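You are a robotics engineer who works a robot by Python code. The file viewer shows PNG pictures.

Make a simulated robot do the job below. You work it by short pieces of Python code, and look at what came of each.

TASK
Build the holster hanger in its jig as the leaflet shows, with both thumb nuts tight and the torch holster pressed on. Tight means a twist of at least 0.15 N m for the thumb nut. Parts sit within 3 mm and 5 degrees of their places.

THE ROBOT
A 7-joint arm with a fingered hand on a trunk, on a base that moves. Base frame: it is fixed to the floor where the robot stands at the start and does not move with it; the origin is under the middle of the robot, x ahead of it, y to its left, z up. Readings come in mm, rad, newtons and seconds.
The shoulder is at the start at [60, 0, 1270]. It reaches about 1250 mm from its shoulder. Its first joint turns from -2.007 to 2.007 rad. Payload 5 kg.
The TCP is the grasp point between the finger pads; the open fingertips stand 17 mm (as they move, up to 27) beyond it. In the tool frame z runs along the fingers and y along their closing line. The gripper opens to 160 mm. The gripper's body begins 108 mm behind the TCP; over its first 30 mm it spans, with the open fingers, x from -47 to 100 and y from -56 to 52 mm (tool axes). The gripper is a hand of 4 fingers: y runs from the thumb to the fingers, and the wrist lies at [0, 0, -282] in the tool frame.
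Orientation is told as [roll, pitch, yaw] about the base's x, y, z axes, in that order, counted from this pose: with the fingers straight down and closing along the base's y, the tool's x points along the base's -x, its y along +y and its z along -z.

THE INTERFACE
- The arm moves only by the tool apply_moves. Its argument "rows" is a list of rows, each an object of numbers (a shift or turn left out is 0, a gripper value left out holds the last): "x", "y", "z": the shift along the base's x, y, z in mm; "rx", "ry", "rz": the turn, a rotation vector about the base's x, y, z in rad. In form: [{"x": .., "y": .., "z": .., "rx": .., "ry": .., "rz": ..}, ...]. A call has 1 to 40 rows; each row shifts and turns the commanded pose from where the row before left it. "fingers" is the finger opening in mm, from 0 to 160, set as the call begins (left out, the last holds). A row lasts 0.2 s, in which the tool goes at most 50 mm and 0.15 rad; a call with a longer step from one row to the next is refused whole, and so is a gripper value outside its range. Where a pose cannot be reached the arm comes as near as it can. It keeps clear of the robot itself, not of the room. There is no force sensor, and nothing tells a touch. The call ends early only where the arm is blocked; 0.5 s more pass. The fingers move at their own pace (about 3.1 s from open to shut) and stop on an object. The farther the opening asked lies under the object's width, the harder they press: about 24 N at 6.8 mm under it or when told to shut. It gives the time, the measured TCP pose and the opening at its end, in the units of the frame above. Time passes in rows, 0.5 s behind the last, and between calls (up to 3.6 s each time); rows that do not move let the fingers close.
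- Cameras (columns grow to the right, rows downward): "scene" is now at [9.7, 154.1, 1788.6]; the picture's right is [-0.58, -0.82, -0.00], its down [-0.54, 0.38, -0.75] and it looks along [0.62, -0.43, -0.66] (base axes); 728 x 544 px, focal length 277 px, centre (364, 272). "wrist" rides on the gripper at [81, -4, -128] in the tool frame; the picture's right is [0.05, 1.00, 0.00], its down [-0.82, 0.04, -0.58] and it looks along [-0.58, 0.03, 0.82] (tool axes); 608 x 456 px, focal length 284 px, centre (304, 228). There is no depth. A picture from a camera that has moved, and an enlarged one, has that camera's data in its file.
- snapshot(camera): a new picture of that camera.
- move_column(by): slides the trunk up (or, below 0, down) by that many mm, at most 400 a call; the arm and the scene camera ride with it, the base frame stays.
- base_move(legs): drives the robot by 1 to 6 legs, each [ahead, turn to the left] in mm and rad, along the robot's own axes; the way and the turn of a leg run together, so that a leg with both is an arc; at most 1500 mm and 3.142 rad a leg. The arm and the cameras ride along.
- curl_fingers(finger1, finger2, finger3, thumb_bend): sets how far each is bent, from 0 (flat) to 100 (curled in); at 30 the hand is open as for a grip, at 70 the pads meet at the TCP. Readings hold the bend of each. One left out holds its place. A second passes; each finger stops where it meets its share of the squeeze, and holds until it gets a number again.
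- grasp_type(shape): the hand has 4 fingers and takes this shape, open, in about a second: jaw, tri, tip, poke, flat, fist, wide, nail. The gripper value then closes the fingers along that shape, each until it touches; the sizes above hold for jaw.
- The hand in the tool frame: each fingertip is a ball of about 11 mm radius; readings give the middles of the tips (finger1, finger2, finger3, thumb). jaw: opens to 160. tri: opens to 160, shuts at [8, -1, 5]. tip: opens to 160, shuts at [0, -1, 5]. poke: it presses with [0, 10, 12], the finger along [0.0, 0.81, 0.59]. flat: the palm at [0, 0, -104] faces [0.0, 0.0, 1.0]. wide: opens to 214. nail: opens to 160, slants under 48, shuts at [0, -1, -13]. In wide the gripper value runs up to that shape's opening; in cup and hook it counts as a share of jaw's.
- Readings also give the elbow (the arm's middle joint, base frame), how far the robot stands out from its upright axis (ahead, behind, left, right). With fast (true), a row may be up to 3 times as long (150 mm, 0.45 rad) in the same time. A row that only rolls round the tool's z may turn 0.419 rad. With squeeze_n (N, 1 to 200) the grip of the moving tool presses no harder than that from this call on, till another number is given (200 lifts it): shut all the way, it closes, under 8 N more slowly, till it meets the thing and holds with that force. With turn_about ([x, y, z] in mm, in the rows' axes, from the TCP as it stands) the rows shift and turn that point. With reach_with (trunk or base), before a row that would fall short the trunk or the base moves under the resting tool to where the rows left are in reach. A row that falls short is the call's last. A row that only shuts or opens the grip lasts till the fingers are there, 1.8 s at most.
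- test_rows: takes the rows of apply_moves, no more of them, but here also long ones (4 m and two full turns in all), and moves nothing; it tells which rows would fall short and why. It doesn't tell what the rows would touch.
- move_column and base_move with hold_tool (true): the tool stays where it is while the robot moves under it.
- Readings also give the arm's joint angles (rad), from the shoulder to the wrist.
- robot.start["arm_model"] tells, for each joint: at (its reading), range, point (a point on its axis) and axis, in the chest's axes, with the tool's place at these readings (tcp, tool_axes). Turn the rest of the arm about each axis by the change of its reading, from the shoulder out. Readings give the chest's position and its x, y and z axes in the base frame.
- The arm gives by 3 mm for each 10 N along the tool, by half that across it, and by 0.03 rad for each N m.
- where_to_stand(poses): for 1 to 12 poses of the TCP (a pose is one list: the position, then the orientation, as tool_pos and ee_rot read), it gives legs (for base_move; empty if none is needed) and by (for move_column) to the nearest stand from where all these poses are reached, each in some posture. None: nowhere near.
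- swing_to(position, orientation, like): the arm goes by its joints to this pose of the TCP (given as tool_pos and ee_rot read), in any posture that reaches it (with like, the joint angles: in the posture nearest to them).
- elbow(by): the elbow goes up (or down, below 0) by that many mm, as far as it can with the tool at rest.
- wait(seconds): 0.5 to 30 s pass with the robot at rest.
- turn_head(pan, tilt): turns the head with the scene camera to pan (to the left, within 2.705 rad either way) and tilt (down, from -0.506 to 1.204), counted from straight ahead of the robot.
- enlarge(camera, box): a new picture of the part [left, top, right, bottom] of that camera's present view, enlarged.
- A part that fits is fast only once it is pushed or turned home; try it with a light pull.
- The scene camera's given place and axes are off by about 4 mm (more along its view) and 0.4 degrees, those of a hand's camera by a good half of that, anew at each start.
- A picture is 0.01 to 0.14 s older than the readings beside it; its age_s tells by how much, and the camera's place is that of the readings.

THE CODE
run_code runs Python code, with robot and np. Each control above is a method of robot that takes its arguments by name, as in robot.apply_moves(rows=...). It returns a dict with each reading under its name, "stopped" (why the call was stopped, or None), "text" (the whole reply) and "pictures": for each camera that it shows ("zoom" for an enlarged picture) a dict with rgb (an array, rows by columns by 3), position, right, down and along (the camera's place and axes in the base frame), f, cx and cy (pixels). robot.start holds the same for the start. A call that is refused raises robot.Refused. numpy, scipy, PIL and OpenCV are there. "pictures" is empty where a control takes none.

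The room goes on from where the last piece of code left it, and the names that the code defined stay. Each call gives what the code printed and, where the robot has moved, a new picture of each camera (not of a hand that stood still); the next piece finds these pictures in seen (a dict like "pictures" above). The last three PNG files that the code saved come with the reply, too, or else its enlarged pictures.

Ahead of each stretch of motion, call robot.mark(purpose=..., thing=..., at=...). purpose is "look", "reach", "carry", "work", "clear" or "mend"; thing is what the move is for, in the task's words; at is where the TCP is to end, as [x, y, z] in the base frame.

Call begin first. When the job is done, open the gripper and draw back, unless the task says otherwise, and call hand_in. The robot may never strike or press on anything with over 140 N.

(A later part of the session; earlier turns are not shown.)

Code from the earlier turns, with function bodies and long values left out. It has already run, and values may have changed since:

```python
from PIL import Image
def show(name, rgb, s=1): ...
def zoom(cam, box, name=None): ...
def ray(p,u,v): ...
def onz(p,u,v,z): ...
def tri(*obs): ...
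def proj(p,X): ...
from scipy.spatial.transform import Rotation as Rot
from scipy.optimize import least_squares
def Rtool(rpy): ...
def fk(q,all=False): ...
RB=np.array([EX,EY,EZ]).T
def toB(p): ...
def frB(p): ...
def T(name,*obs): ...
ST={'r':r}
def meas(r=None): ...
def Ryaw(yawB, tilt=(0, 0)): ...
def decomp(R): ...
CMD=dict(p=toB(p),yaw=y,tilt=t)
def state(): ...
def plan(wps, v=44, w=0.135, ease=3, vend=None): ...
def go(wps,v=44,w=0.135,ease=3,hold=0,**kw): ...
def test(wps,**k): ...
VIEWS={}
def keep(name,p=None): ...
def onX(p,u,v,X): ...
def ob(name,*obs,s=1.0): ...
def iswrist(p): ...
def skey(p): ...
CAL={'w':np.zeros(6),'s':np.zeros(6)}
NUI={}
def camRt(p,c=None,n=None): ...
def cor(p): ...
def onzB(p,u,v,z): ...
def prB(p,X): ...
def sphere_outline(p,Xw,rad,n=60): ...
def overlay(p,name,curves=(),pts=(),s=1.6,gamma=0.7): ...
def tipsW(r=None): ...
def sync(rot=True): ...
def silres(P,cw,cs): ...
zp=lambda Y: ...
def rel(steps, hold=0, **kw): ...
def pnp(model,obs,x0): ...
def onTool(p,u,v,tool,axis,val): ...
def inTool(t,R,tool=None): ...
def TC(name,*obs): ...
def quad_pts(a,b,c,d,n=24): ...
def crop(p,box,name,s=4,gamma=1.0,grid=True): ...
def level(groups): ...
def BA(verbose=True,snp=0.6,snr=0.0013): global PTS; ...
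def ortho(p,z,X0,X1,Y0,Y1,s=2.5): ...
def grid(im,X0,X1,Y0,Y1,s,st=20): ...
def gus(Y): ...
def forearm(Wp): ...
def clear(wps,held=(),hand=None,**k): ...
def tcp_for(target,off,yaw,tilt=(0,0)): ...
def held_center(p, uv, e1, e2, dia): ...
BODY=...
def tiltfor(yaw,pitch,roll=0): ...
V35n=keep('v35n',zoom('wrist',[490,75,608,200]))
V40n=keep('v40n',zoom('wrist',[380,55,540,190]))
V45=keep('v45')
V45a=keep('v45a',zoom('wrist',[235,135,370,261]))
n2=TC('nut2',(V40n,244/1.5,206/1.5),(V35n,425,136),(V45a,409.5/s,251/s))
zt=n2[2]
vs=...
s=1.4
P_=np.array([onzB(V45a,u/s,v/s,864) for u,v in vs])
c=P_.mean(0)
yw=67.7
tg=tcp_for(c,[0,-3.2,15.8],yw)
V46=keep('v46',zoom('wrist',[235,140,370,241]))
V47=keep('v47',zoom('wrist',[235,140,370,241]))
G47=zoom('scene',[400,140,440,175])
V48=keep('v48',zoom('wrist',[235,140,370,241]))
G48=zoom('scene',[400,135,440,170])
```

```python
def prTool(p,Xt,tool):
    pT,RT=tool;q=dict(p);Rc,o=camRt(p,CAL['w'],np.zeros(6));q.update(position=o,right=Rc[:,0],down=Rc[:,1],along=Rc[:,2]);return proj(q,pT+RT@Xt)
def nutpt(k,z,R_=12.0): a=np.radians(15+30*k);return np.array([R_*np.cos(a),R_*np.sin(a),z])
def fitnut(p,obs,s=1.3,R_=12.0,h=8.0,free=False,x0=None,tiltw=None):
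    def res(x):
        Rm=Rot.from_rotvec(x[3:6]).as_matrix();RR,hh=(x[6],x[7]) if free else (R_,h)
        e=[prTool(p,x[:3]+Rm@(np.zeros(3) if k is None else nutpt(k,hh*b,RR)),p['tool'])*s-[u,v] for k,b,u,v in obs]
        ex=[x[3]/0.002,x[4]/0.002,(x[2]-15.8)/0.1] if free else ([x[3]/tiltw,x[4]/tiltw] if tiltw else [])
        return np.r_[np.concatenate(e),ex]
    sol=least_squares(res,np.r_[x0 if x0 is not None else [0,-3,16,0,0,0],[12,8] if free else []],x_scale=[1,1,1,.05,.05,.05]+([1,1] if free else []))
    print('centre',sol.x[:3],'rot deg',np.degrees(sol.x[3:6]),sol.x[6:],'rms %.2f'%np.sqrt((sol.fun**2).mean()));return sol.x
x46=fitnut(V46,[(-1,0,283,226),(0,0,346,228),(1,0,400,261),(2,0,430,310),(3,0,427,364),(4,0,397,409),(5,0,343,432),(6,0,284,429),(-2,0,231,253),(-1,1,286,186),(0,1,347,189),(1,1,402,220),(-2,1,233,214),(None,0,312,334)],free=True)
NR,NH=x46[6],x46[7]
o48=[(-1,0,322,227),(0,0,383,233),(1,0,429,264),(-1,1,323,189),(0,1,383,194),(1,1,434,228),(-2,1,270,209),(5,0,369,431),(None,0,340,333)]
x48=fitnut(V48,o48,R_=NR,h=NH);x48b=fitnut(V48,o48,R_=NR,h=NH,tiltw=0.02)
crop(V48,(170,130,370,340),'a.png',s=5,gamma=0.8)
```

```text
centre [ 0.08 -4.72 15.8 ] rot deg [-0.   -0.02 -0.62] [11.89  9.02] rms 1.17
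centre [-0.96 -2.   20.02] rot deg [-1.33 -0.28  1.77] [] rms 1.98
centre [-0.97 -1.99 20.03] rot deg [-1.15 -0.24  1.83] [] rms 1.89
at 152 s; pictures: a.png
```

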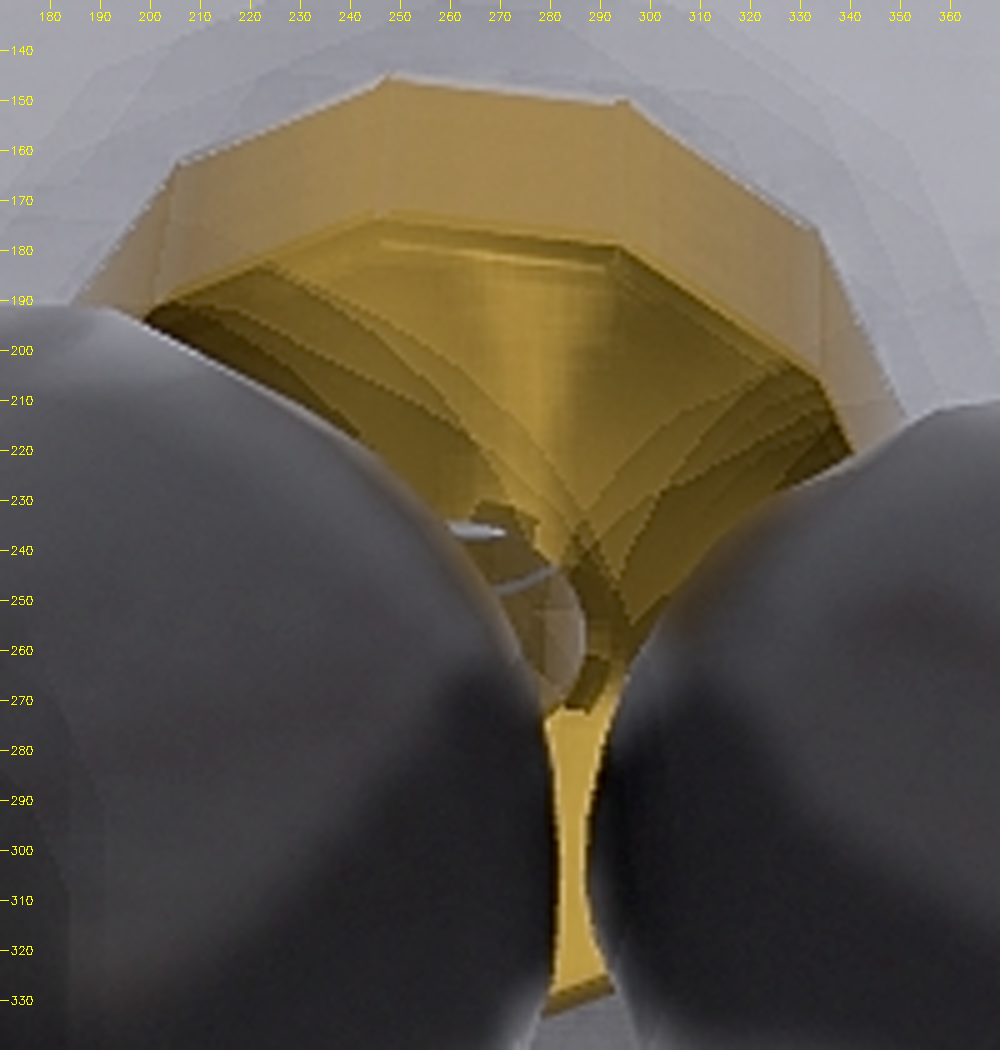

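```python
o48=[(-1,0,246,172.5),(0,0,293.5,178.5),(1,0,333.5,206),(-2,0,203,190),(-1,1,248,145),(0,1,295.5,149.5),(1,1,333.5,175.5),(-2,1,205.5,162.5),(None,0,262,256.5)]
x48=fitnut(V48,o48,s=1,R_=NR,h=NH,tiltw=0.02)
nt=np.array([0.1,-2.0,18.1])
yw=110
hov=tcp_for([493.8,-113.5,886.8+12+7],nt,yw);print(hov)
TIPC=BODY+[((x,y,z),r_) for x in(-30,30) for y,z,r_ in((100,2,12),(110,-5,12),(95,-25,14),(78,-65,15),(45,-100,16))]+[((0,y,z),r_) for y,z,r_ in((12,8,13),(35,-10,14),(55,-55,15),(45,-100,16))]+[((0,-14,6),15),((0,-35,-15),16),((0,-56,-58),19),((0,-45,-100),20),((0,-2,22),13)]
sync()
wp=[(805,-345,985,62),(730,-280,1060,55),(620,-150,1055,68),(520,-110,990,100),(hov[0],hov[1],hov[2],yw)]
clear(wp,hand=TIPC);test(wp)
rows,P=plan(wp);print(robot.test_rows(rows=rows+[dict(rz=-0.4)]*16)['text'])
```

```text
centre [ 0.07 -2.27 17.97] rot deg [-0.31 -1.26  3.8 ] [] rms 0.70
[ 491.89 -114.09  923.9 ]
17 rows {'hanger leaflet': (63, [704.0, -249.0, 1060.0, 56.0], (30, 78, -65)), 'strap leaflet': (49, [843.0, -319.0, 913.0, 67.0], (-30, 110, -5)), 'back wall': (34, [843.0, -319.0, 913.0, 67.0], (0, -56, -58)), 'side wall': (332, [806.0, -345.0, 984.0, 62.0], (81, -4, -128))}
17 every row is in reach
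fingertips at the last pose, as now bent (base frame): [[444.0, 8.0, 921.0], [487.0, 92.0, 918.0], [406.0, 54.0, 918.0], [504.0, 109.0, 920.0]]
every row is in reach
fingertips at the last pose, as now bent (base frame): [[434.0, 14.0, 921.0], [486.0, 93.0, 918.0], [402.0, 65.0, 918.0], [505.0, 108.0, 920.0]]
at 152 s; pictures: scene, wrist
```

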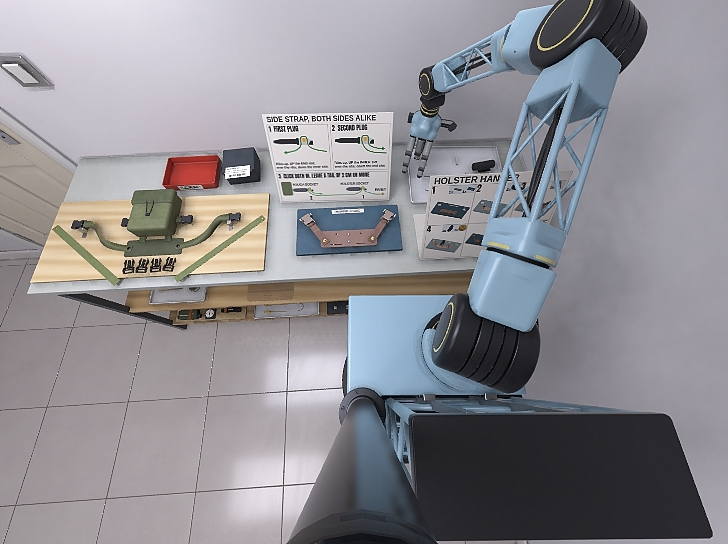

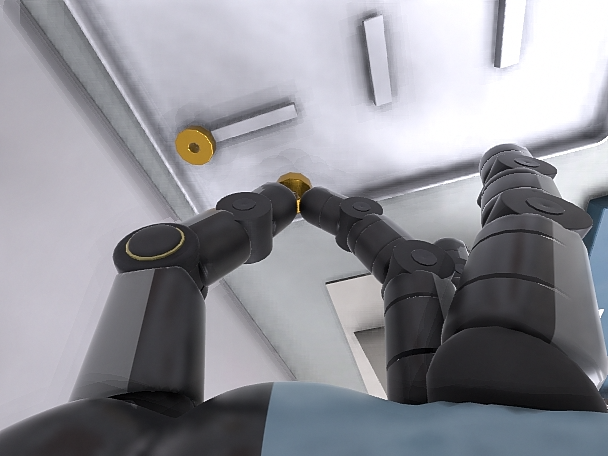

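```python
r=go(wp,ease=3)
V49=keep('v49');V49a=keep('v49a',zoom('wrist',[235,140,370,241]));V49b=keep('v49b',zoom('wrist',[230,190,380,302]));J10=zoom('scene',[345,215,400,256])
overlay(V49a,'a.png',s=1.3,gamma=0.8);overlay(V49b,'b.png',s=1.3,gamma=0.8);overlay(J10,'c.png',s=1,gamma=0.7)
```

```text
meas [ 491.49 -114.3   924.4 ] yaw 110.35 tilt [0.07 0.15] | cmd [ 491.89 -114.09  923.9 ] 110.00 [0. 0.] | grip 4.3 stop None t 155.5
 q [0.073, 0.686, 0.508, 2.368, -1.117, 0.346, -2.126] tips [[29.7, 100.3, 2.6], [0.1, 10.3, 4.7], [-29.8, 94.7, 4.7], [-0.3, -13.4, 2.4]] bend [22.0, 70.0, 27.0, 69.0] chest z 1271.0
at 156 s; pictures: scene, wrist, a.png, b.png, c.png
```

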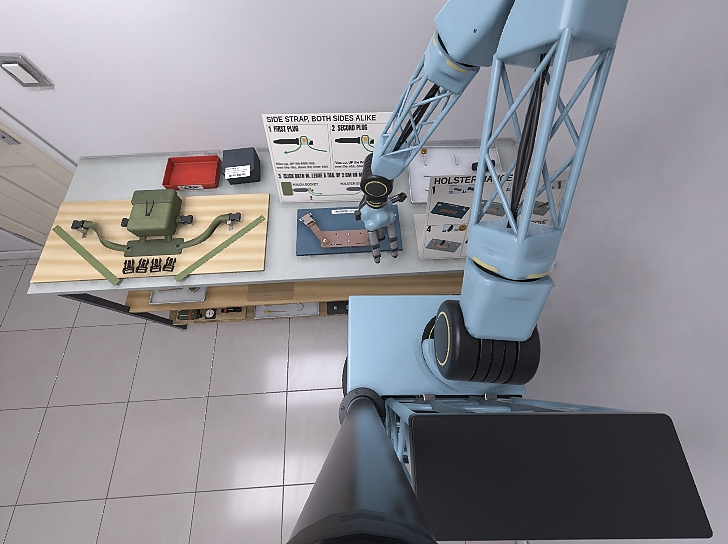

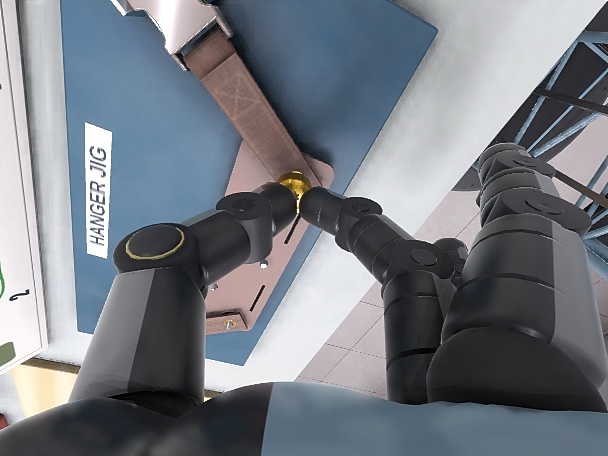

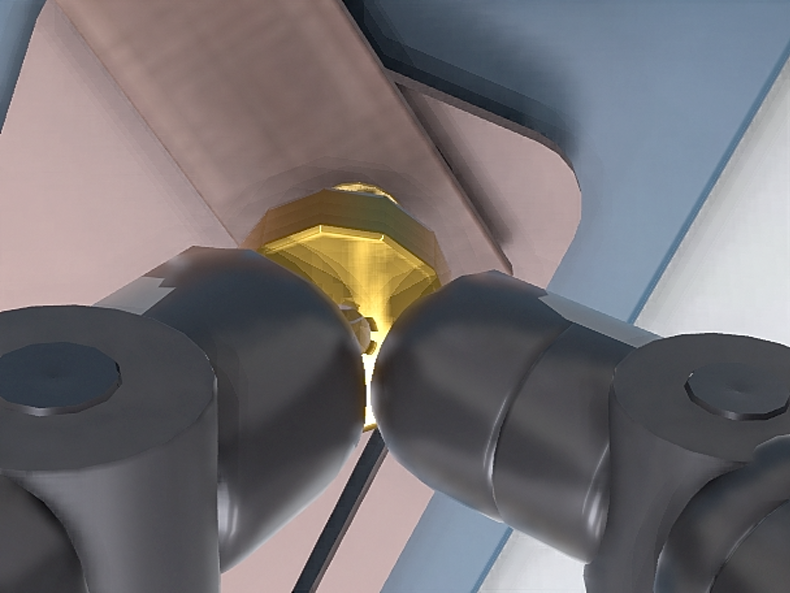

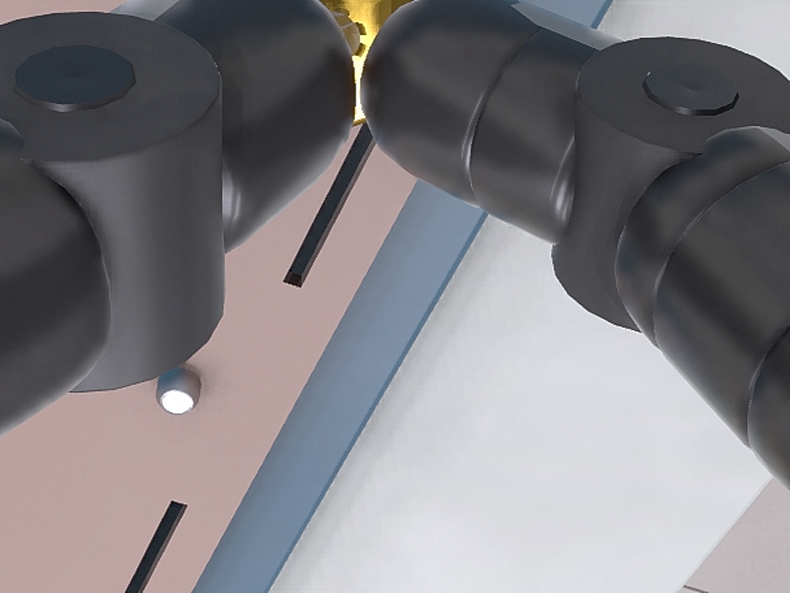

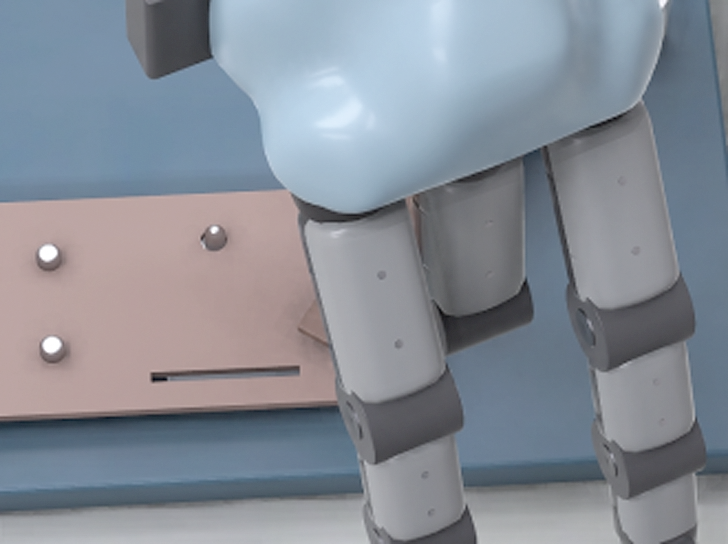

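```python
def resect(obs,snp=0.8,snr=0.0015):
    p0=obs[0][1]
    def res(x):
        NUI[skey(p0)]=x*np.r_[[snp]*3,[snr]*3]
        return np.r_[np.concatenate([(prB(p,PTS[n])-[u,v])/(0.25*p['f']/284) for n,p,u,v in obs]),x]
    s_=least_squares(res,np.zeros(6),loss='soft_l1',f_scale=2);e=res(s_.x)
    print('resect',NUI[skey(p0)][:3],np.degrees(NUI[skey(p0)][3:]),'res',e[:-6])
def toolpt(p,Xt):
    # where a tool-frame point is, by the registered camera
    pT,RT=p['tool'];R1,o1=camRt(p,CAL['w'],np.zeros(6));R2,o2=camRt(p)
    return toB(o2+R2@R1.T@(pT+RT@np.array(Xt,float)-o1))
s=1.3
V49c=keep('v49c',zoom('wrist',[60,110,260,260]));V49d=keep('v49d',zoom('wrist',[190,295,291,371]))
Image.fromarray(V49c['rgb']).save('a.png');Image.fromarray(V49d['rgb']).save('b.png')
resect([('slotR i',V49b,291.5/s,285/s),('snapNear',V49b,176/s,402/s),('slotL i',V49b,179.5/s,503/s),('label rf',V49,84.5,121.5),('label rn',V49,112,132)])
print('nut axis',toolpt(V49,[0.07,-2.27,18]),'stud',PTS['studR'],'grommet edge',onzB(V49a,356/s,183/s,881.5))
```

```text
resect [-1.79 -1.34  0.91] [-0.   -0.03  0.05] res [-0.66 -0.38 -0.1  -0.77 -0.22  1.48  1.33  1.01 -0.73 -1.44]
nut axis [ 495.52 -113.35  904.88] stud [ 493.6  -113.36  886.77] grommet edge [ 495.79 -118.23  881.5 ]
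at 156 s; pictures: a.png, b.png
```

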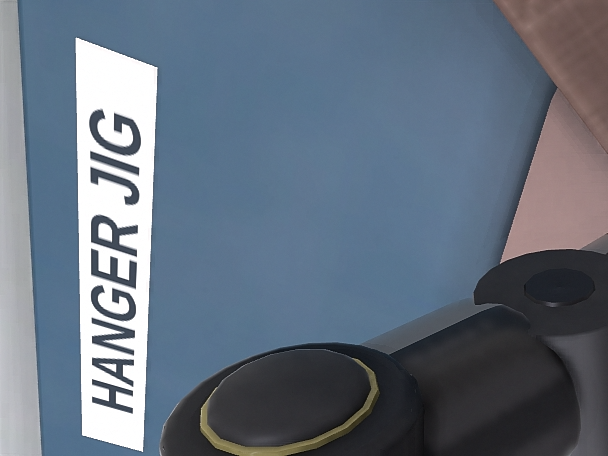

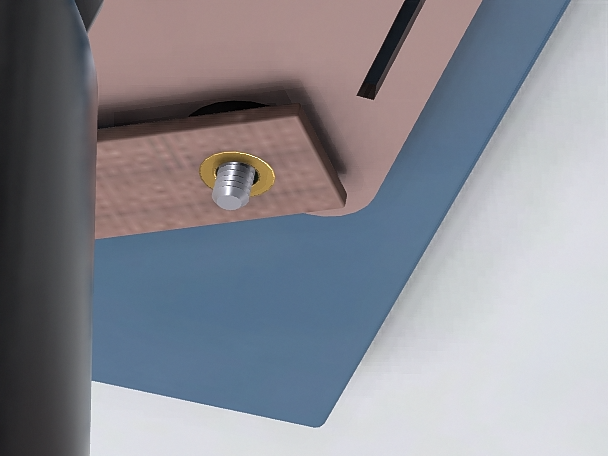

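```python
s=1.3
ob('slotR i',(V49b,291.5/s,285/s));ob('snapNear',(V49b,176/s,402/s));ob('slotL i',(V49b,179.5/s,503/s))
ob('label rf',(V49c,76,37.5));ob('label rn',(V49c,157,68));ob('label lf',(V49c,82,435));ob('label ln',(V49c,143,450));ob('studL',(V49d,229,202),s=1.5);ob('jig fl',(V49d,320,428),s=3);ob('jig fr',(V49,438.5,29),s=1)
BA(['stud','snap','slot','label'],snp=0.7)
print(NUI[skey(V49)])
print('nut axis',toolpt(V49,[0.07,-2.27,18]),'stud',PTS['studR'],'grommet edge',onzB(V49a,356/s,183/s,881.5),onzB(V49a,335/s,187/s,881.5),onzB(V49a,392/s,197/s,881.5))
x49=fitnut(V49a,[(-1,0,320/s,225/s),(0,0,382/s,233/s),(1,0,434/s,269/s),(-1,1,323/s,188/s),(0,1,384/s,194/s),(1,1,434/s,229/s),(-2,1,267/s,211/s),(None,0,262,256.5)],s=1,R_=NR,h=NH,tiltw=0.02)
circ=lambda c,r_,z:[prB(V49a,[c[0]+r_*np.cos(t),c[1]+r_*np.sin(t),z]) for t in np.linspace(0,6.3,50)]
overlay(V49a,'a.png',[circ(PTS['studR'],6.1,881.5),circ(PTS['studR'],3,886.8)],s=2,gamma=0.8)
```

```text
wrist [ 2.58 -0.17 -1.  ] [-0.19  0.13  0.25] +- [0.46 0.51 0.83] [0.08 0.1  0.08]
scene [-0.75 -1.59  0.68] [0.08 0.38 0.07]
rms 0.5101984460887525
label lf [630.18  30.71 864.14] sd [0.56 0.76 1.2 ] maxres 0.9
label ln [614.3   30.65 863.95] sd [0.54 0.75 1.19] maxres 0.6
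label rf [629.25 -89.76 864.87] sd [0.57 0.51 1.2 ] maxres 0.6
label rn [613.36 -89.71 864.86] sd [0.53 0.49 1.2 ] maxres 0.8
slotL i [478.94  -2.28 875.61] sd [0.45 0.5  1.1 ] maxres 1.1
slotR i [478.6  -54.49 875.69] sd [0.43 0.46 1.11] maxres 0.9
slotR o [478.41 -94.28 875.64] sd [0.43 0.45 1.11] maxres 0.3
snapFar [515.68 -28.69 879.69] sd [0.42 0.47 1.07] maxres 0.8
snapNear [487.8  -28.48 879.63] sd [0.42 0.47 1.07] maxres 1.0
studL [494.33  56.57 886.83] sd [0.5  0.63 1.13] maxres 1.2
studR [ 493.27 -113.49  886.84] sd [0.44 0.44 1.14] maxres 1.6
[-1.2  -1.02  0.57  0.   -0.    0.  ]
nut axis [ 494.97 -113.54  905.33] stud [ 493.27 -113.49  886.84] grommet edge [ 495.28 -118.25  881.5 ] [ 497.24 -116.89  881.5 ] [ 490.95 -118.25  881.5 ]
centre [-0.08 -1.98 16.15] rot deg [-0.48 -0.97  3.89] [] rms 0.62
at 156 s; pictures: a.png
```

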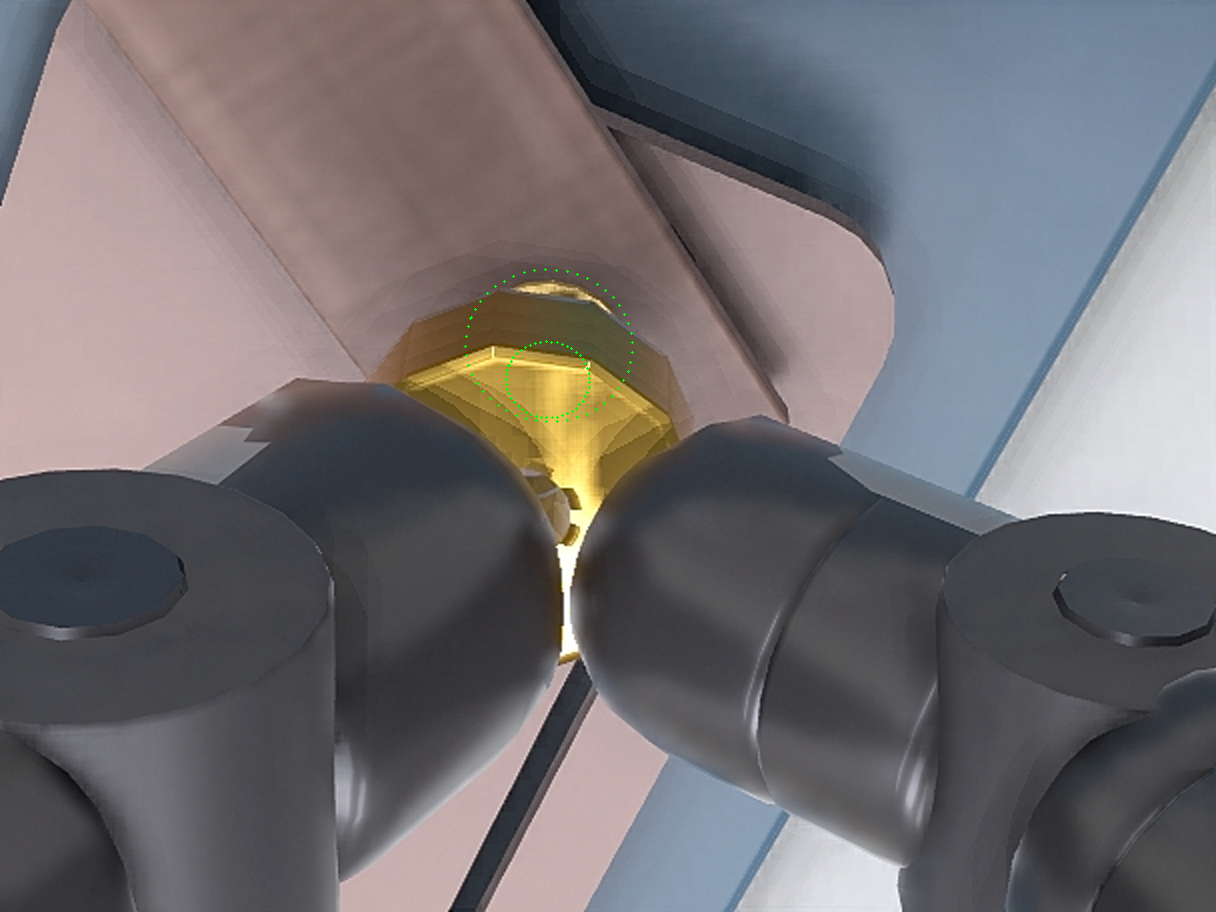

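```python
Ms=[];Ts=[]
for k,p in VIEWS.items():
    pT,RT=p['tool'];Rc=np.array([p['right'],p['down'],p['along']],float).T
    Ms.append(RT.T@Rc);Ts.append(RT.T@(np.array(p['position'])-pT))
Ts=np.array(Ts);TM=np.median(Ts,0);RM=Rot.from_matrix(np.array(Ms)).mean().as_matrix();print(TM,Ts.std(0))
print({k:np.round(t-TM,1).tolist() for k,t in zip(VIEWS,Ts) if k in('v46','v48','v49a','v49','v47')})
def ptool(p):
    Rc=np.array([p['right'],p['down'],p['along']],float).T;RT=Rc@RM.T;return np.array(p['position'])-RT@TM,RT
for p in VIEWS.values(): p['tool']=ptool(p)
def keep(name,p=None):
    p=p or robot.snapshot(camera='wrist')['pictures']['wrist']
    p=dict(p);p['tool']=ptool(p);VIEWS[name]=p;return p
x48=fitnut(V48,o48,s=1,R_=NR,h=NH,tiltw=0.02)
x49=fitnut(V49a,[(-1,0,320/s,225/s),(0,0,382/s,233/s),(1,0,434/s,269/s),(-1,1,323/s,188/s),(0,1,384/s,194/s),(1,1,434/s,229/s),(-2,1,267/s,211/s),(None,0,262,256.5)],s=1,R_=NR,h=NH,tiltw=0.02)
print('V47 tool z over floor-standing nut top',toB(V47['tool'][0])[2]-864,toB(V46['tool'][0])[2]-864)
for z in (17,18,19):
    c=x48[:3]+(z-x48[2])*np.array([-(81-x48[0])/(128+x48[2]),0,1]);print(z,c,toolpt(V49,c),toolpt(V49,c)-PTS['studR'])
```

```text
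[  80.89   -4.41 -128.49] [1.09 0.75 0.77]
{'v46': [0.1, 1.1, -0.7], 'v47': [1.4, -0.6, 0.7], 'v48': [0.7, 1.1, -0.0], 'v49': [0.7, 1.4, -0.3], 'v49a': [0.7, 1.4, -0.3]}
centre [-0.63 -3.52 17.73] rot deg [-0.29 -1.32  3.93] [] rms 0.70
centre [-0.21 -3.54 16.75] rot deg [-0.43 -0.8   3.91] [] rms 0.60
V47 tool z over floor-standing nut top 17.41316112155596 16.526495686709154
17 [-0.23 -3.52 17.  ] [ 494.63 -113.51  906.96] [ 1.35 -0.02 20.12]
18 [-0.79 -3.52 18.  ] [ 494.43 -112.98  905.96] [ 1.15  0.51 19.13]
19 [-1.35 -3.52 19.  ] [ 494.23 -112.45  904.97] [ 0.95  1.04 18.13]
at 156 s; pictures: none, as the robot has not moved
```

```python
r=rel([(-1.0,0.15,-2.5),(-0.3,0,-3),(0,0,-2),(0,0,-1.5),(0,0,-1.2)])
V50=keep('v50');V50a=keep('v50a',zoom('wrist',[235,140,370,241]));V50b=keep('v50b',zoom('wrist',[230,190,380,302]));V50c=keep('v50c',zoom('wrist',[50,110,250,270]))
overlay(V50a,'a.png',s=1.3,gamma=0.8);overlay(V50b,'b.png',s=1.3,gamma=0.8);Image.fromarray(V50c['rgb']).save('c.png')
```

```text
meas [ 491.03 -113.87  915.2 ] yaw 110.35 tilt [-0.02  0.05] | cmd [ 490.59 -113.94  913.7 ] 110.00 [0. 0.] | grip 4.3 stop None t 156.7
 q [0.04, 0.696, 0.471, 2.37, -1.159, 0.321, -2.084] tips [[29.7, 100.3, 2.6], [-0.4, 10.0, 5.8], [-29.8, 94.7, 4.7], [-0.3, -13.4, 2.4]] bend [22.0, 70.0, 27.0, 69.0] chest z 1271.0
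at 157 s; pictures: scene, wrist, a.png, b.png, c.png
```

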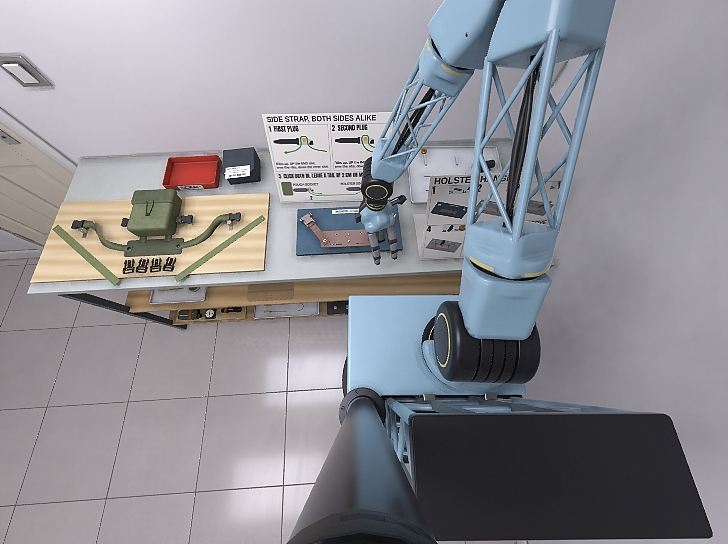

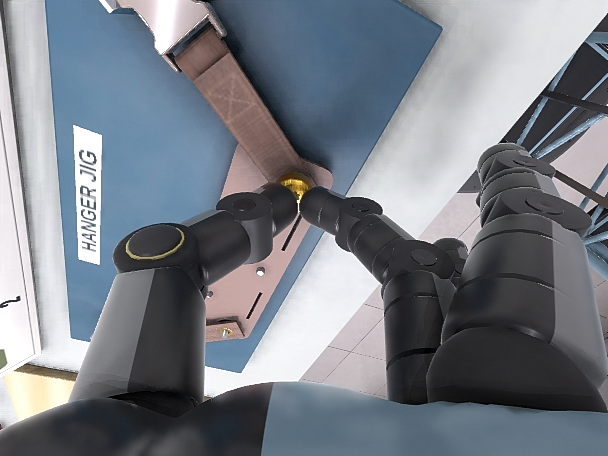

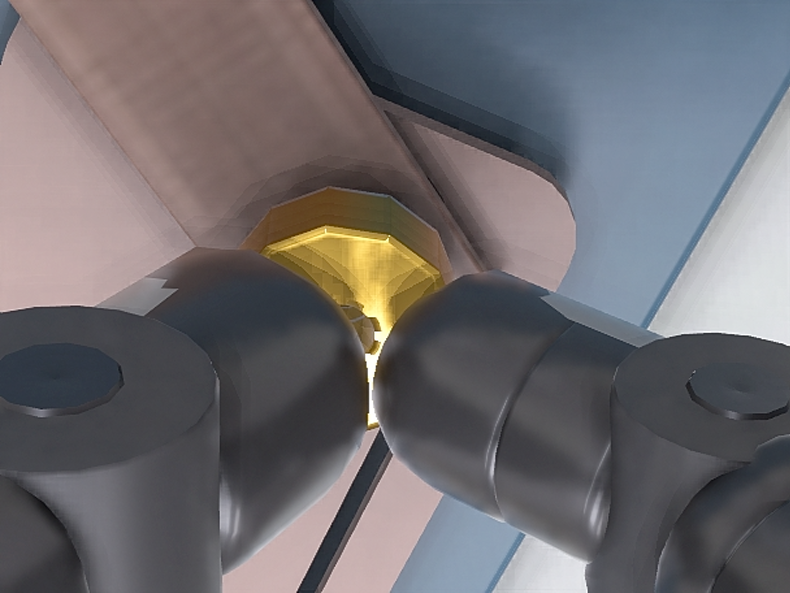

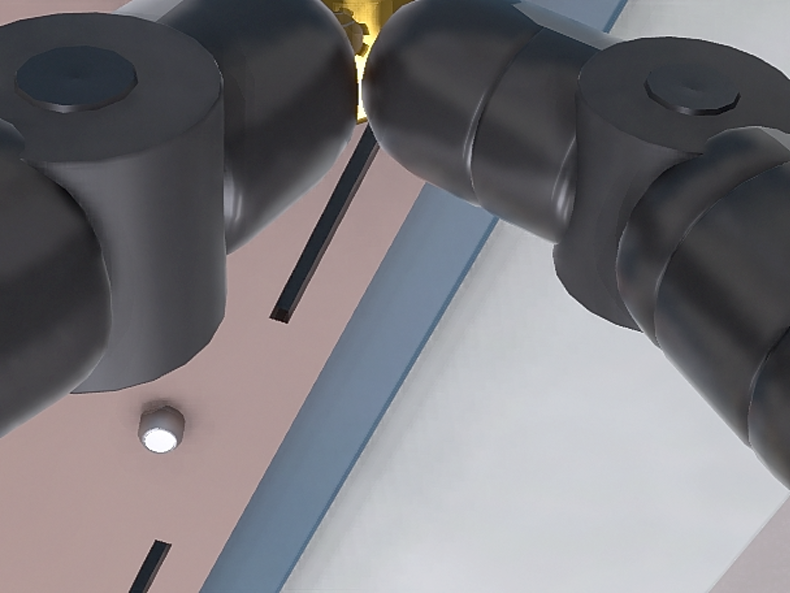

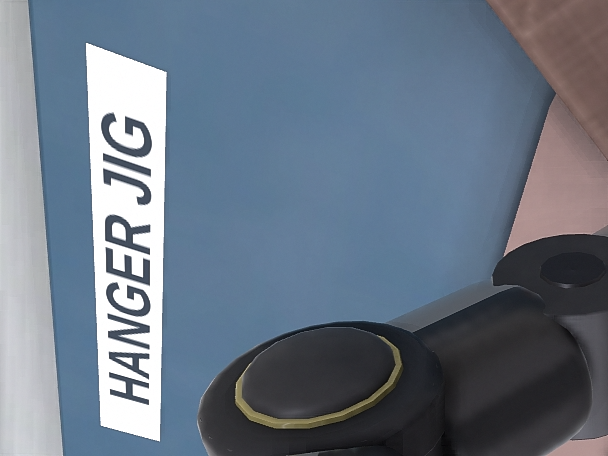

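```python
s=1.3
resect([('slotR i',V50b,278/s,321/s),('snapNear',V50b,159.5/s,441/s),('slotL i',V50b,163/s,542.5/s),('label rf',V50c,86,42.5),('label rn',V50c,167,72),('label lf',V50c,101,425),('label ln',V50c,160,441),('jig fr',V50,443,28)],snp=1.0)
x50=fitnut(V50a,[(-1,0,326/s,226/s),(0,0,389/s,235/s),(1,0,438/s,272/s),(-1,1,329/s,186/s),(0,1,390/s,194/s),(1,1,439/s,231/s),(-2,1,273/s,207/s),(None,0,265,256.5)],s=1,R_=NR,h=NH,tiltw=0.02)
c=x50[:3]+(17.2-x50[2])*np.array([-(81-x50[0])/(128+x50[2]),0,1]);print(c,toolpt(V50,c),toolpt(V50,c)-PTS['studR'])
```

```text
resect [0.48 0.78 0.08] [-0.08 -0.1  -0.05] res [ 0.14 -0.53  0.06 -0.81  1.02  0.5   0.73  0.13 -0.33 -0.2  -0.65  1.18
 -0.73 -0.34 -0.13  0.28]
centre [-0.19 -3.26 16.84] rot deg [-0.52  0.31  5.59] [] rms 0.63
[-0.4  -3.26 17.2 ] [ 492.7  -113.1   897.64] [-0.58  0.39 10.81]
at 157 s; pictures: none, as the robot has not moved
```

```python
ECC=np.array([-0.3,-3.4,0.])
def spin(deg,dz=0.,w=0.145,ease=2,**kw):
    # turn about the nut's axis (ECC in the tool frame)
    L=abs(np.radians(deg))/w;n=max(1,int(np.ceil(L)))
    while True:
        i=np.arange(n);sp=np.minimum(1,np.minimum((i+1)/ease,(n-i)/ease))
        if sp.sum()>=L: break
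        n+=1
    fr=sp/sp.sum();rows=[dict(rz=float(np.radians(deg)*f),**({'z':float(dz*f)} if dz else {})) for f in fr]
    e0=Ryaw(CMD['yaw'],CMD['tilt'])@ECC
    r=robot.apply_moves(rows=rows,turn_about=[float(x) for x in e0],**kw);ST['r']=r
    Rz=Rot.from_euler('z',np.radians(deg)).as_matrix()
    CMD['p']=CMD['p']+RB.T@(e0-Rz@e0)+[0,0,dz];CMD['yaw']+=deg;CMD['tilt']=(Rz@np.r_[CMD['tilt'],0])[:2]
    if r['stopped']: print('STOPPED',r['text'])
    state();return r
robot.mark(purpose='work',thing='thumb nut (screw on)',at=list(frB([493,-113,912])))
r=spin(-180,dz=-1.0)
V51=keep('v51');V51a=keep('v51a',zoom('wrist',[235,140,370,241]));overlay(V51a,'a.png',s=1.3,gamma=0.8)
V51b=keep('v51b',zoom('wrist',[200,0,440,180]));overlay(V51b,'b.png',s=1.3,gamma=0.8)
```

```text
meas [ 497.04 -111.78  915.  ] yaw -69.61 tilt [-0.05 -0.02] | cmd [ 496.77 -111.05  912.7 ] -70.00 [0. 0.] | grip 4.7 stop None t 161.6
 q [-0.412, 0.639, -0.028, 2.353, 0.099, 0.154, -0.124] tips [[29.7, 100.3, 2.6], [0.1, 9.4, 4.5], [-29.8, 94.7, 4.7], [-0.3, -13.4, 2.4]] bend [22.0, 70.0, 27.0, 69.0] chest z 1270.9
at 162 s; pictures: scene, wrist, a.png, b.png
```

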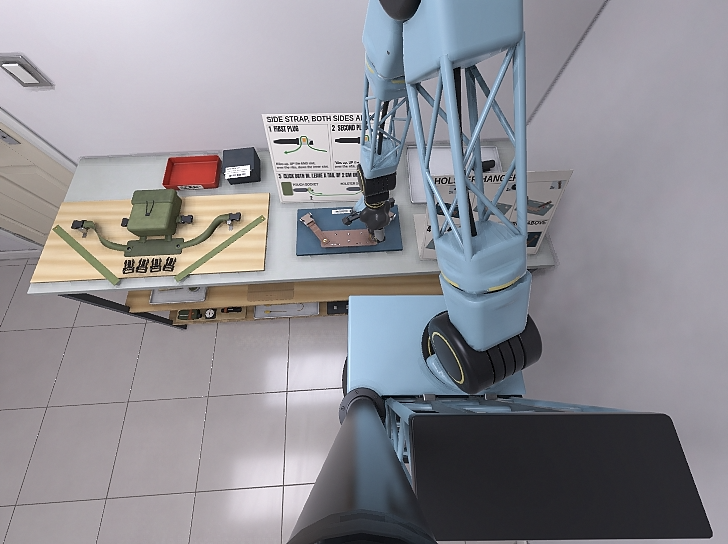

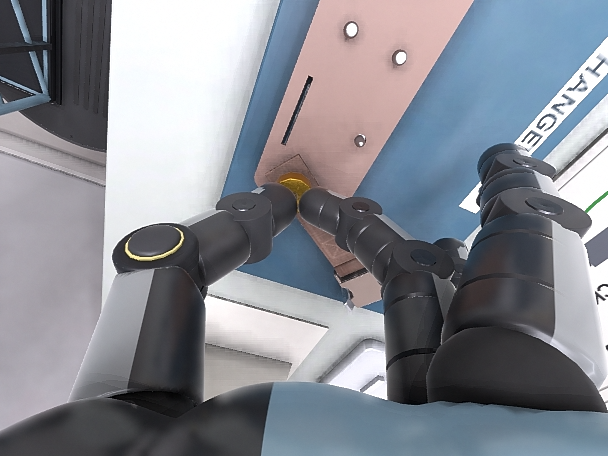

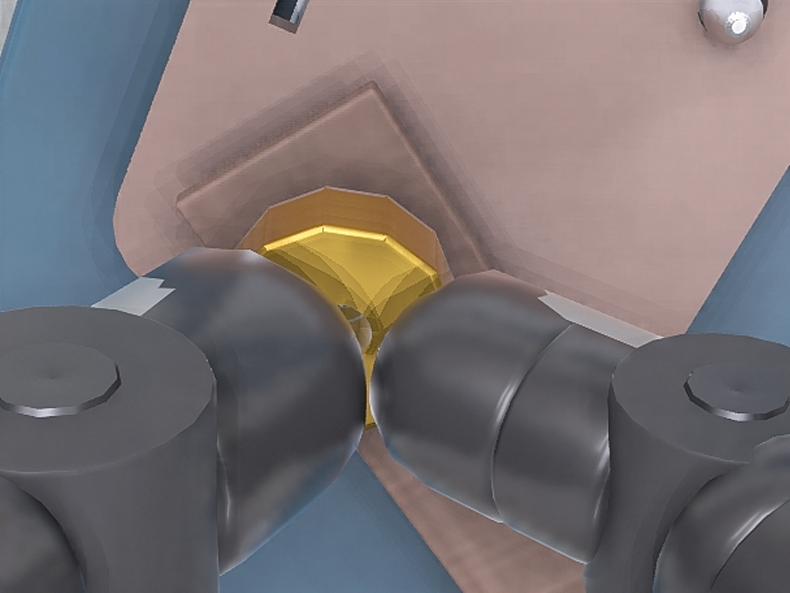

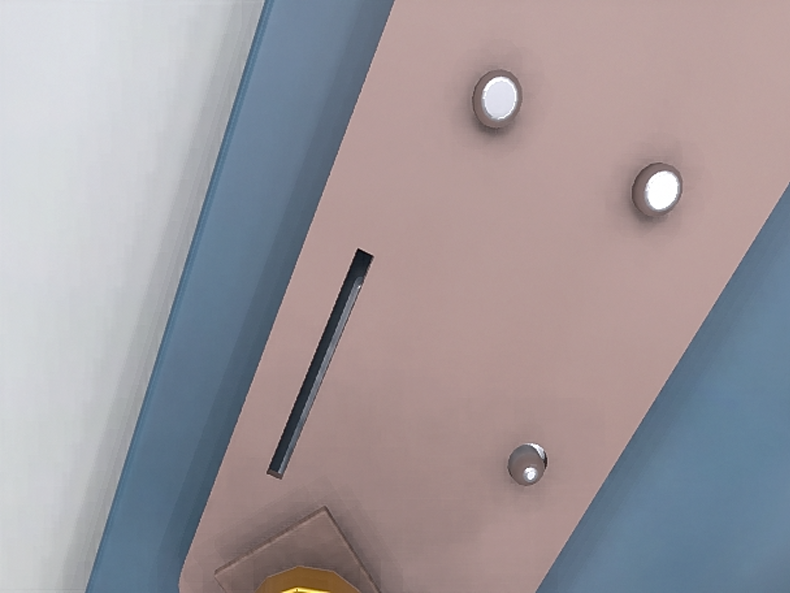

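```python
s=1.3
resect([('slotR i',V51b,366/s,252/s),('slotR o',V51b,273.5/s,475.5/s),('snapNear',V51b,499/s,96.5/s),('snapFar',V51b,661.5/s,190/s),('tipR',V51b,530/s,474/s)],snp=1.0)
x51=fitnut(V51a,[(-1,0,323/s,226/s),(0,0,386/s,234/s),(1,0,437/s,273/s),(-1,1,327/s,186/s),(0,1,388/s,195/s),(1,1,437/s,233/s),(-2,1,270/s,206/s),(None,0,262.5,256.5)],s=1,R_=NR,h=NH,tiltw=0.02)
c=x51[:3]+(17.2-x51[2])*np.array([-(81-x51[0])/(128+x51[2]),0,1]);print(c,toolpt(V51,c),toolpt(V51,c)-PTS['studR'])
```

```text
resect [-0.57 -0.62 -0.19] [-0.    0.07 -0.27] res [-1.5  -0.19  0.39  1.73 -0.47  1.03 -0.28 -0.95  3.83 -1.64]
centre [ 0.32 -3.6  15.76] rot deg [-0.71 -0.2   6.12] [] rms 0.77
[-0.49 -3.6  17.2 ] [ 493.43 -113.71  896.76] [ 0.16 -0.22  9.93]
at 162 s; pictures: none, as the robot has not moved
```

```python
try:
    r=spin(-180,w=0.26)
except robot.Refused as e:
    print('refused',e)
    r=spin(-180,dz=-0.6,w=0.26,fast=True)
V52=keep('v52');V52a=keep('v52a',zoom('wrist',[235,140,370,241]));V52b=keep('v52b',zoom('wrist',[230,190,380,302]));V52c=keep('v52c',zoom('wrist',[50,110,250,270]))
overlay(V52a,'a.png',s=1.3,gamma=0.8);overlay(V52b,'b.png',s=1.3,gamma=0.8);Image.fromarray(V52c['rgb']).save('c.png')
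```

```text
meas [ 490.61 -114.56  913.7 ] yaw -250.05 tilt [ 0.09 -0.09] | cmd [ 490.59 -113.94  912.7 ] -250.00 [0. 0.] | grip 4.7 stop None t 165.0
 q [-0.894, 0.731, -0.569, 2.372, 1.271, 0.387, 1.937] tips [[29.7, 100.3, 2.6], [0.1, 9.4, 4.5], [-29.8, 94.7, 4.7], [-0.3, -13.4, 2.4]] bend [22.0, 70.0, 27.0, 69.0] chest z 1271.1
at 165 s; pictures: scene, wrist, a.png, b.png, c.png
```

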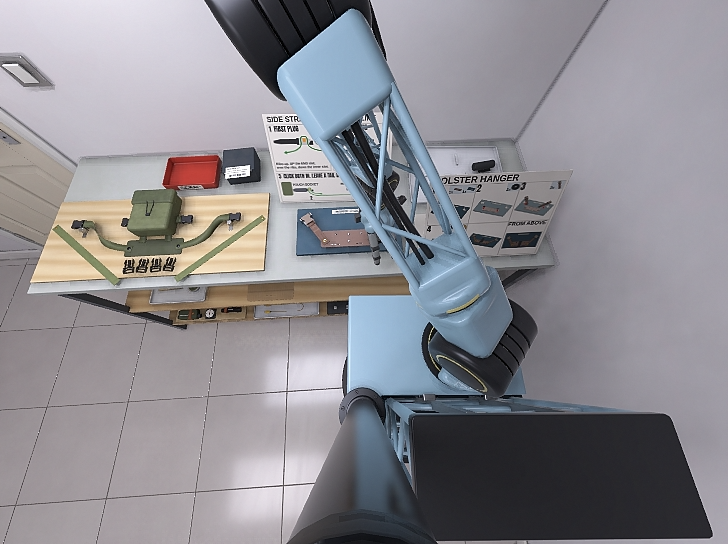

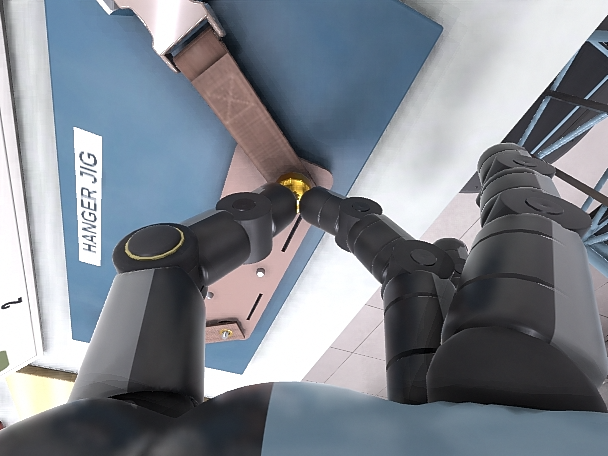

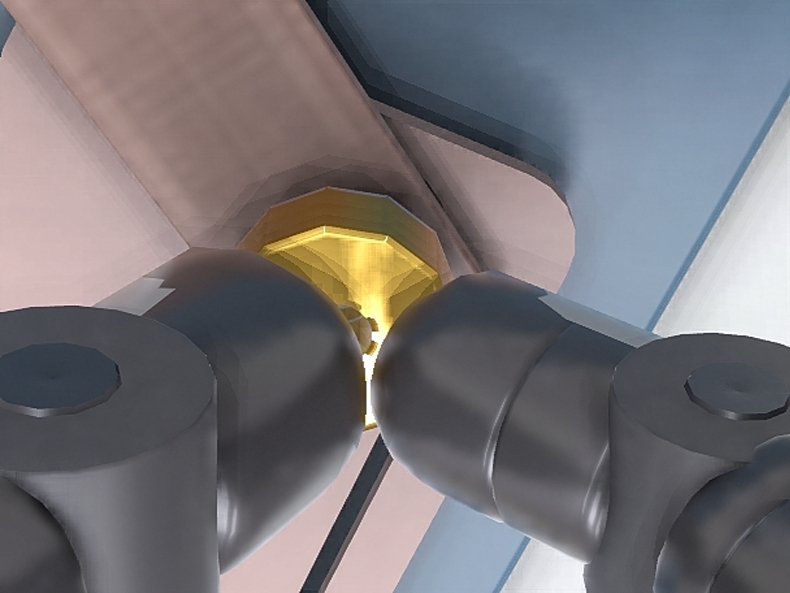

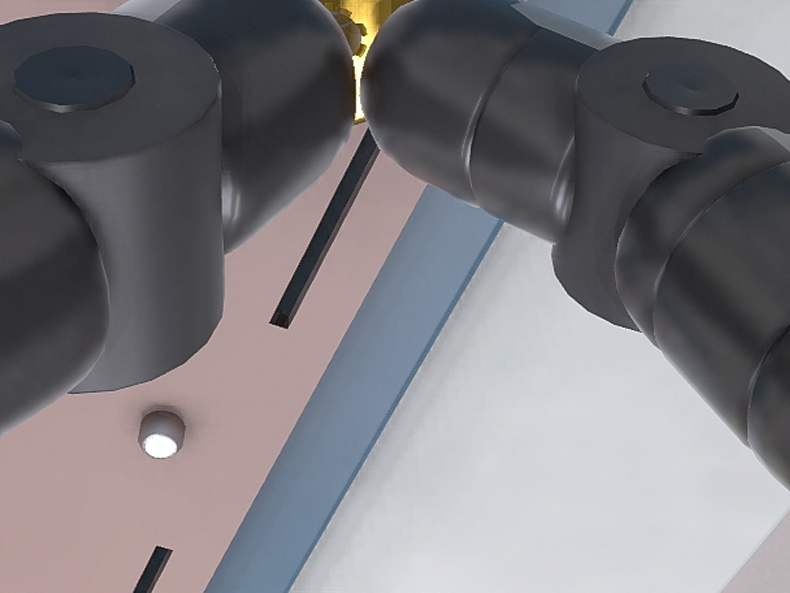

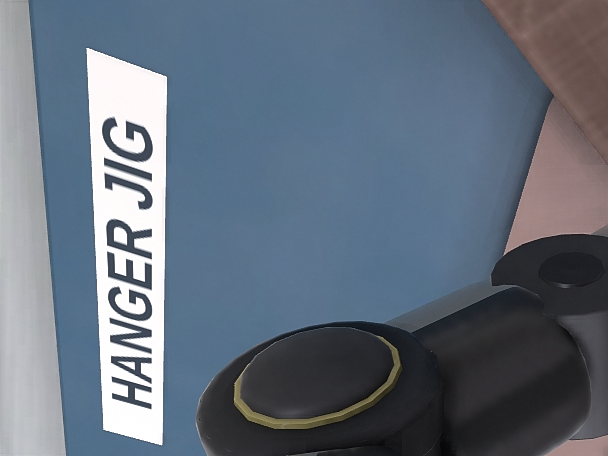

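```python
def rollrows(deg,w,ease=2):
    L=abs(np.radians(deg))/w;n=max(1,int(np.ceil(L)))
    while True:
        i=np.arange(n);sp=np.minimum(1,np.minimum((i+1)/ease,(n-i)/ease))
        if sp.sum()>=L: break
        n+=1
    return [dict(rz=float(np.radians(deg)*f)) for f in sp/sp.sum()]
def about(rows,**kw):
    e0=Ryaw(CMD['yaw'],CMD['tilt'])@ECC
    r=robot.apply_moves(rows=rows,turn_about=[float(x) for x in e0],**kw);ST['r']=r
    deg=np.degrees(sum(q.get('rz',0) for q in rows));dz=sum(q.get('z',0) for q in rows)
    Rz=Rot.from_euler('z',np.radians(deg)).as_matrix()
    CMD['p']=CMD['p']+RB.T@(e0-Rz@e0)+[0,0,dz];CMD['yaw']+=deg;CMD['tilt']=(Rz@np.r_[CMD['tilt'],0])[:2]
    if r['stopped']: print('STOPPED',r['text'])
    state();return r
def windback(deg,down):
    return about([dict(z=1.0),dict(z=1.0)]+rollrows(deg,0.40)+[dict(z=-2.0-down)],fingers=21)
def stroke(deg,w=0.33,sq=12):
    return about([dict(x=0.)]+rollrows(deg,w),fingers=0,squeeze_n=sq)
r=windback(360,0.9)
V53a=keep('v53a',zoom('wrist',[235,140,370,241]));overlay(V53a,'a.png',s=1.3,gamma=0.8)
```

```text
meas [ 490.51 -114.3   913.1 ] yaw 110.47 tilt [ 0.25 -0.03] | cmd [ 490.59 -113.94  911.8 ] 110.00 [0. 0.] | grip 20.7 stop None t 169.5
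 q [0.042, 0.703, 0.469, 2.37, -1.185, 0.318, -2.059] tips [[29.7, 122.5, -12.7], [-0.3, 21.7, 5.8], [-30.3, 124.1, -14.9], [0.0, -22.4, 3.9]] bend [2.0, 65.0, 2.0, 65.0] chest z 1271.1
at 170 s; pictures: scene, wrist, a.png
```

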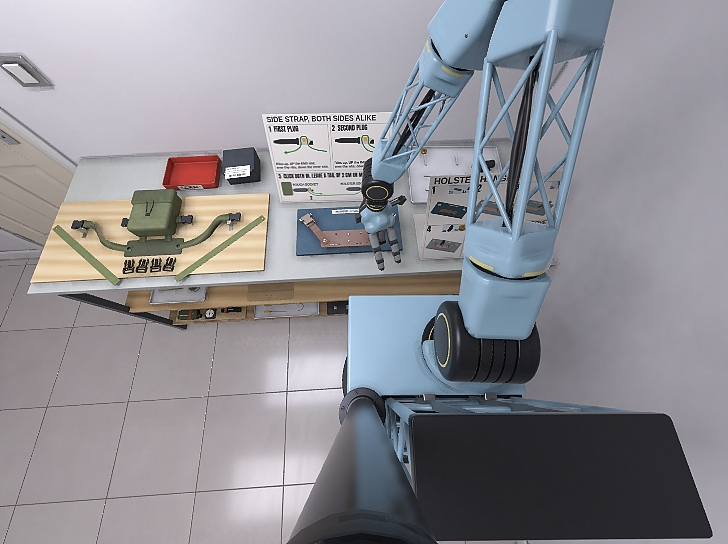

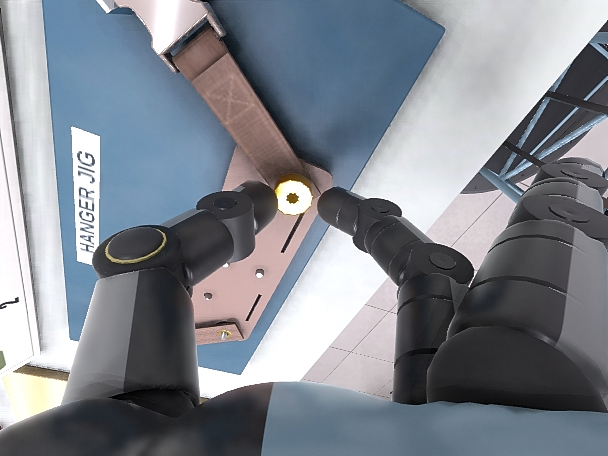

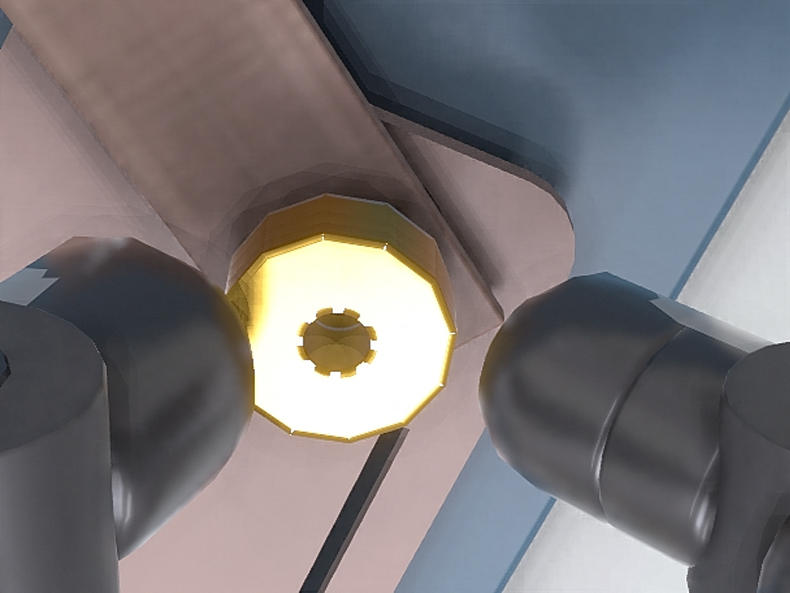

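```python
r=stroke(-360)
V54=keep('v54');V54a=keep('v54a',zoom('wrist',[235,140,370,241]));V54b=keep('v54b',zoom('wrist',[230,190,380,302]))
overlay(V54a,'a.png',s=1.3,gamma=0.8);overlay(V54b,'b.png',s=1.3,gamma=0.8)
```

```text
meas [ 490.02 -114.4   913.3 ] yaw -250.34 tilt [ 0.15 -0.07] | cmd [ 490.59 -113.94  911.8 ] -250.00 [0. 0.] | grip 7.9 stop None t 175.2
 q [-0.888, 0.731, -0.562, 2.372, 1.272, 0.382, 1.941] tips [[29.4, 94.4, 4.6], [0.3, 9.0, 5.3], [-30.2, 95.5, 5.0], [0.2, -13.6, 2.3]] bend [28.0, 71.0, 27.0, 68.0] chest z 1269.4
at 175 s; pictures: scene, wrist, a.png, b.png
```

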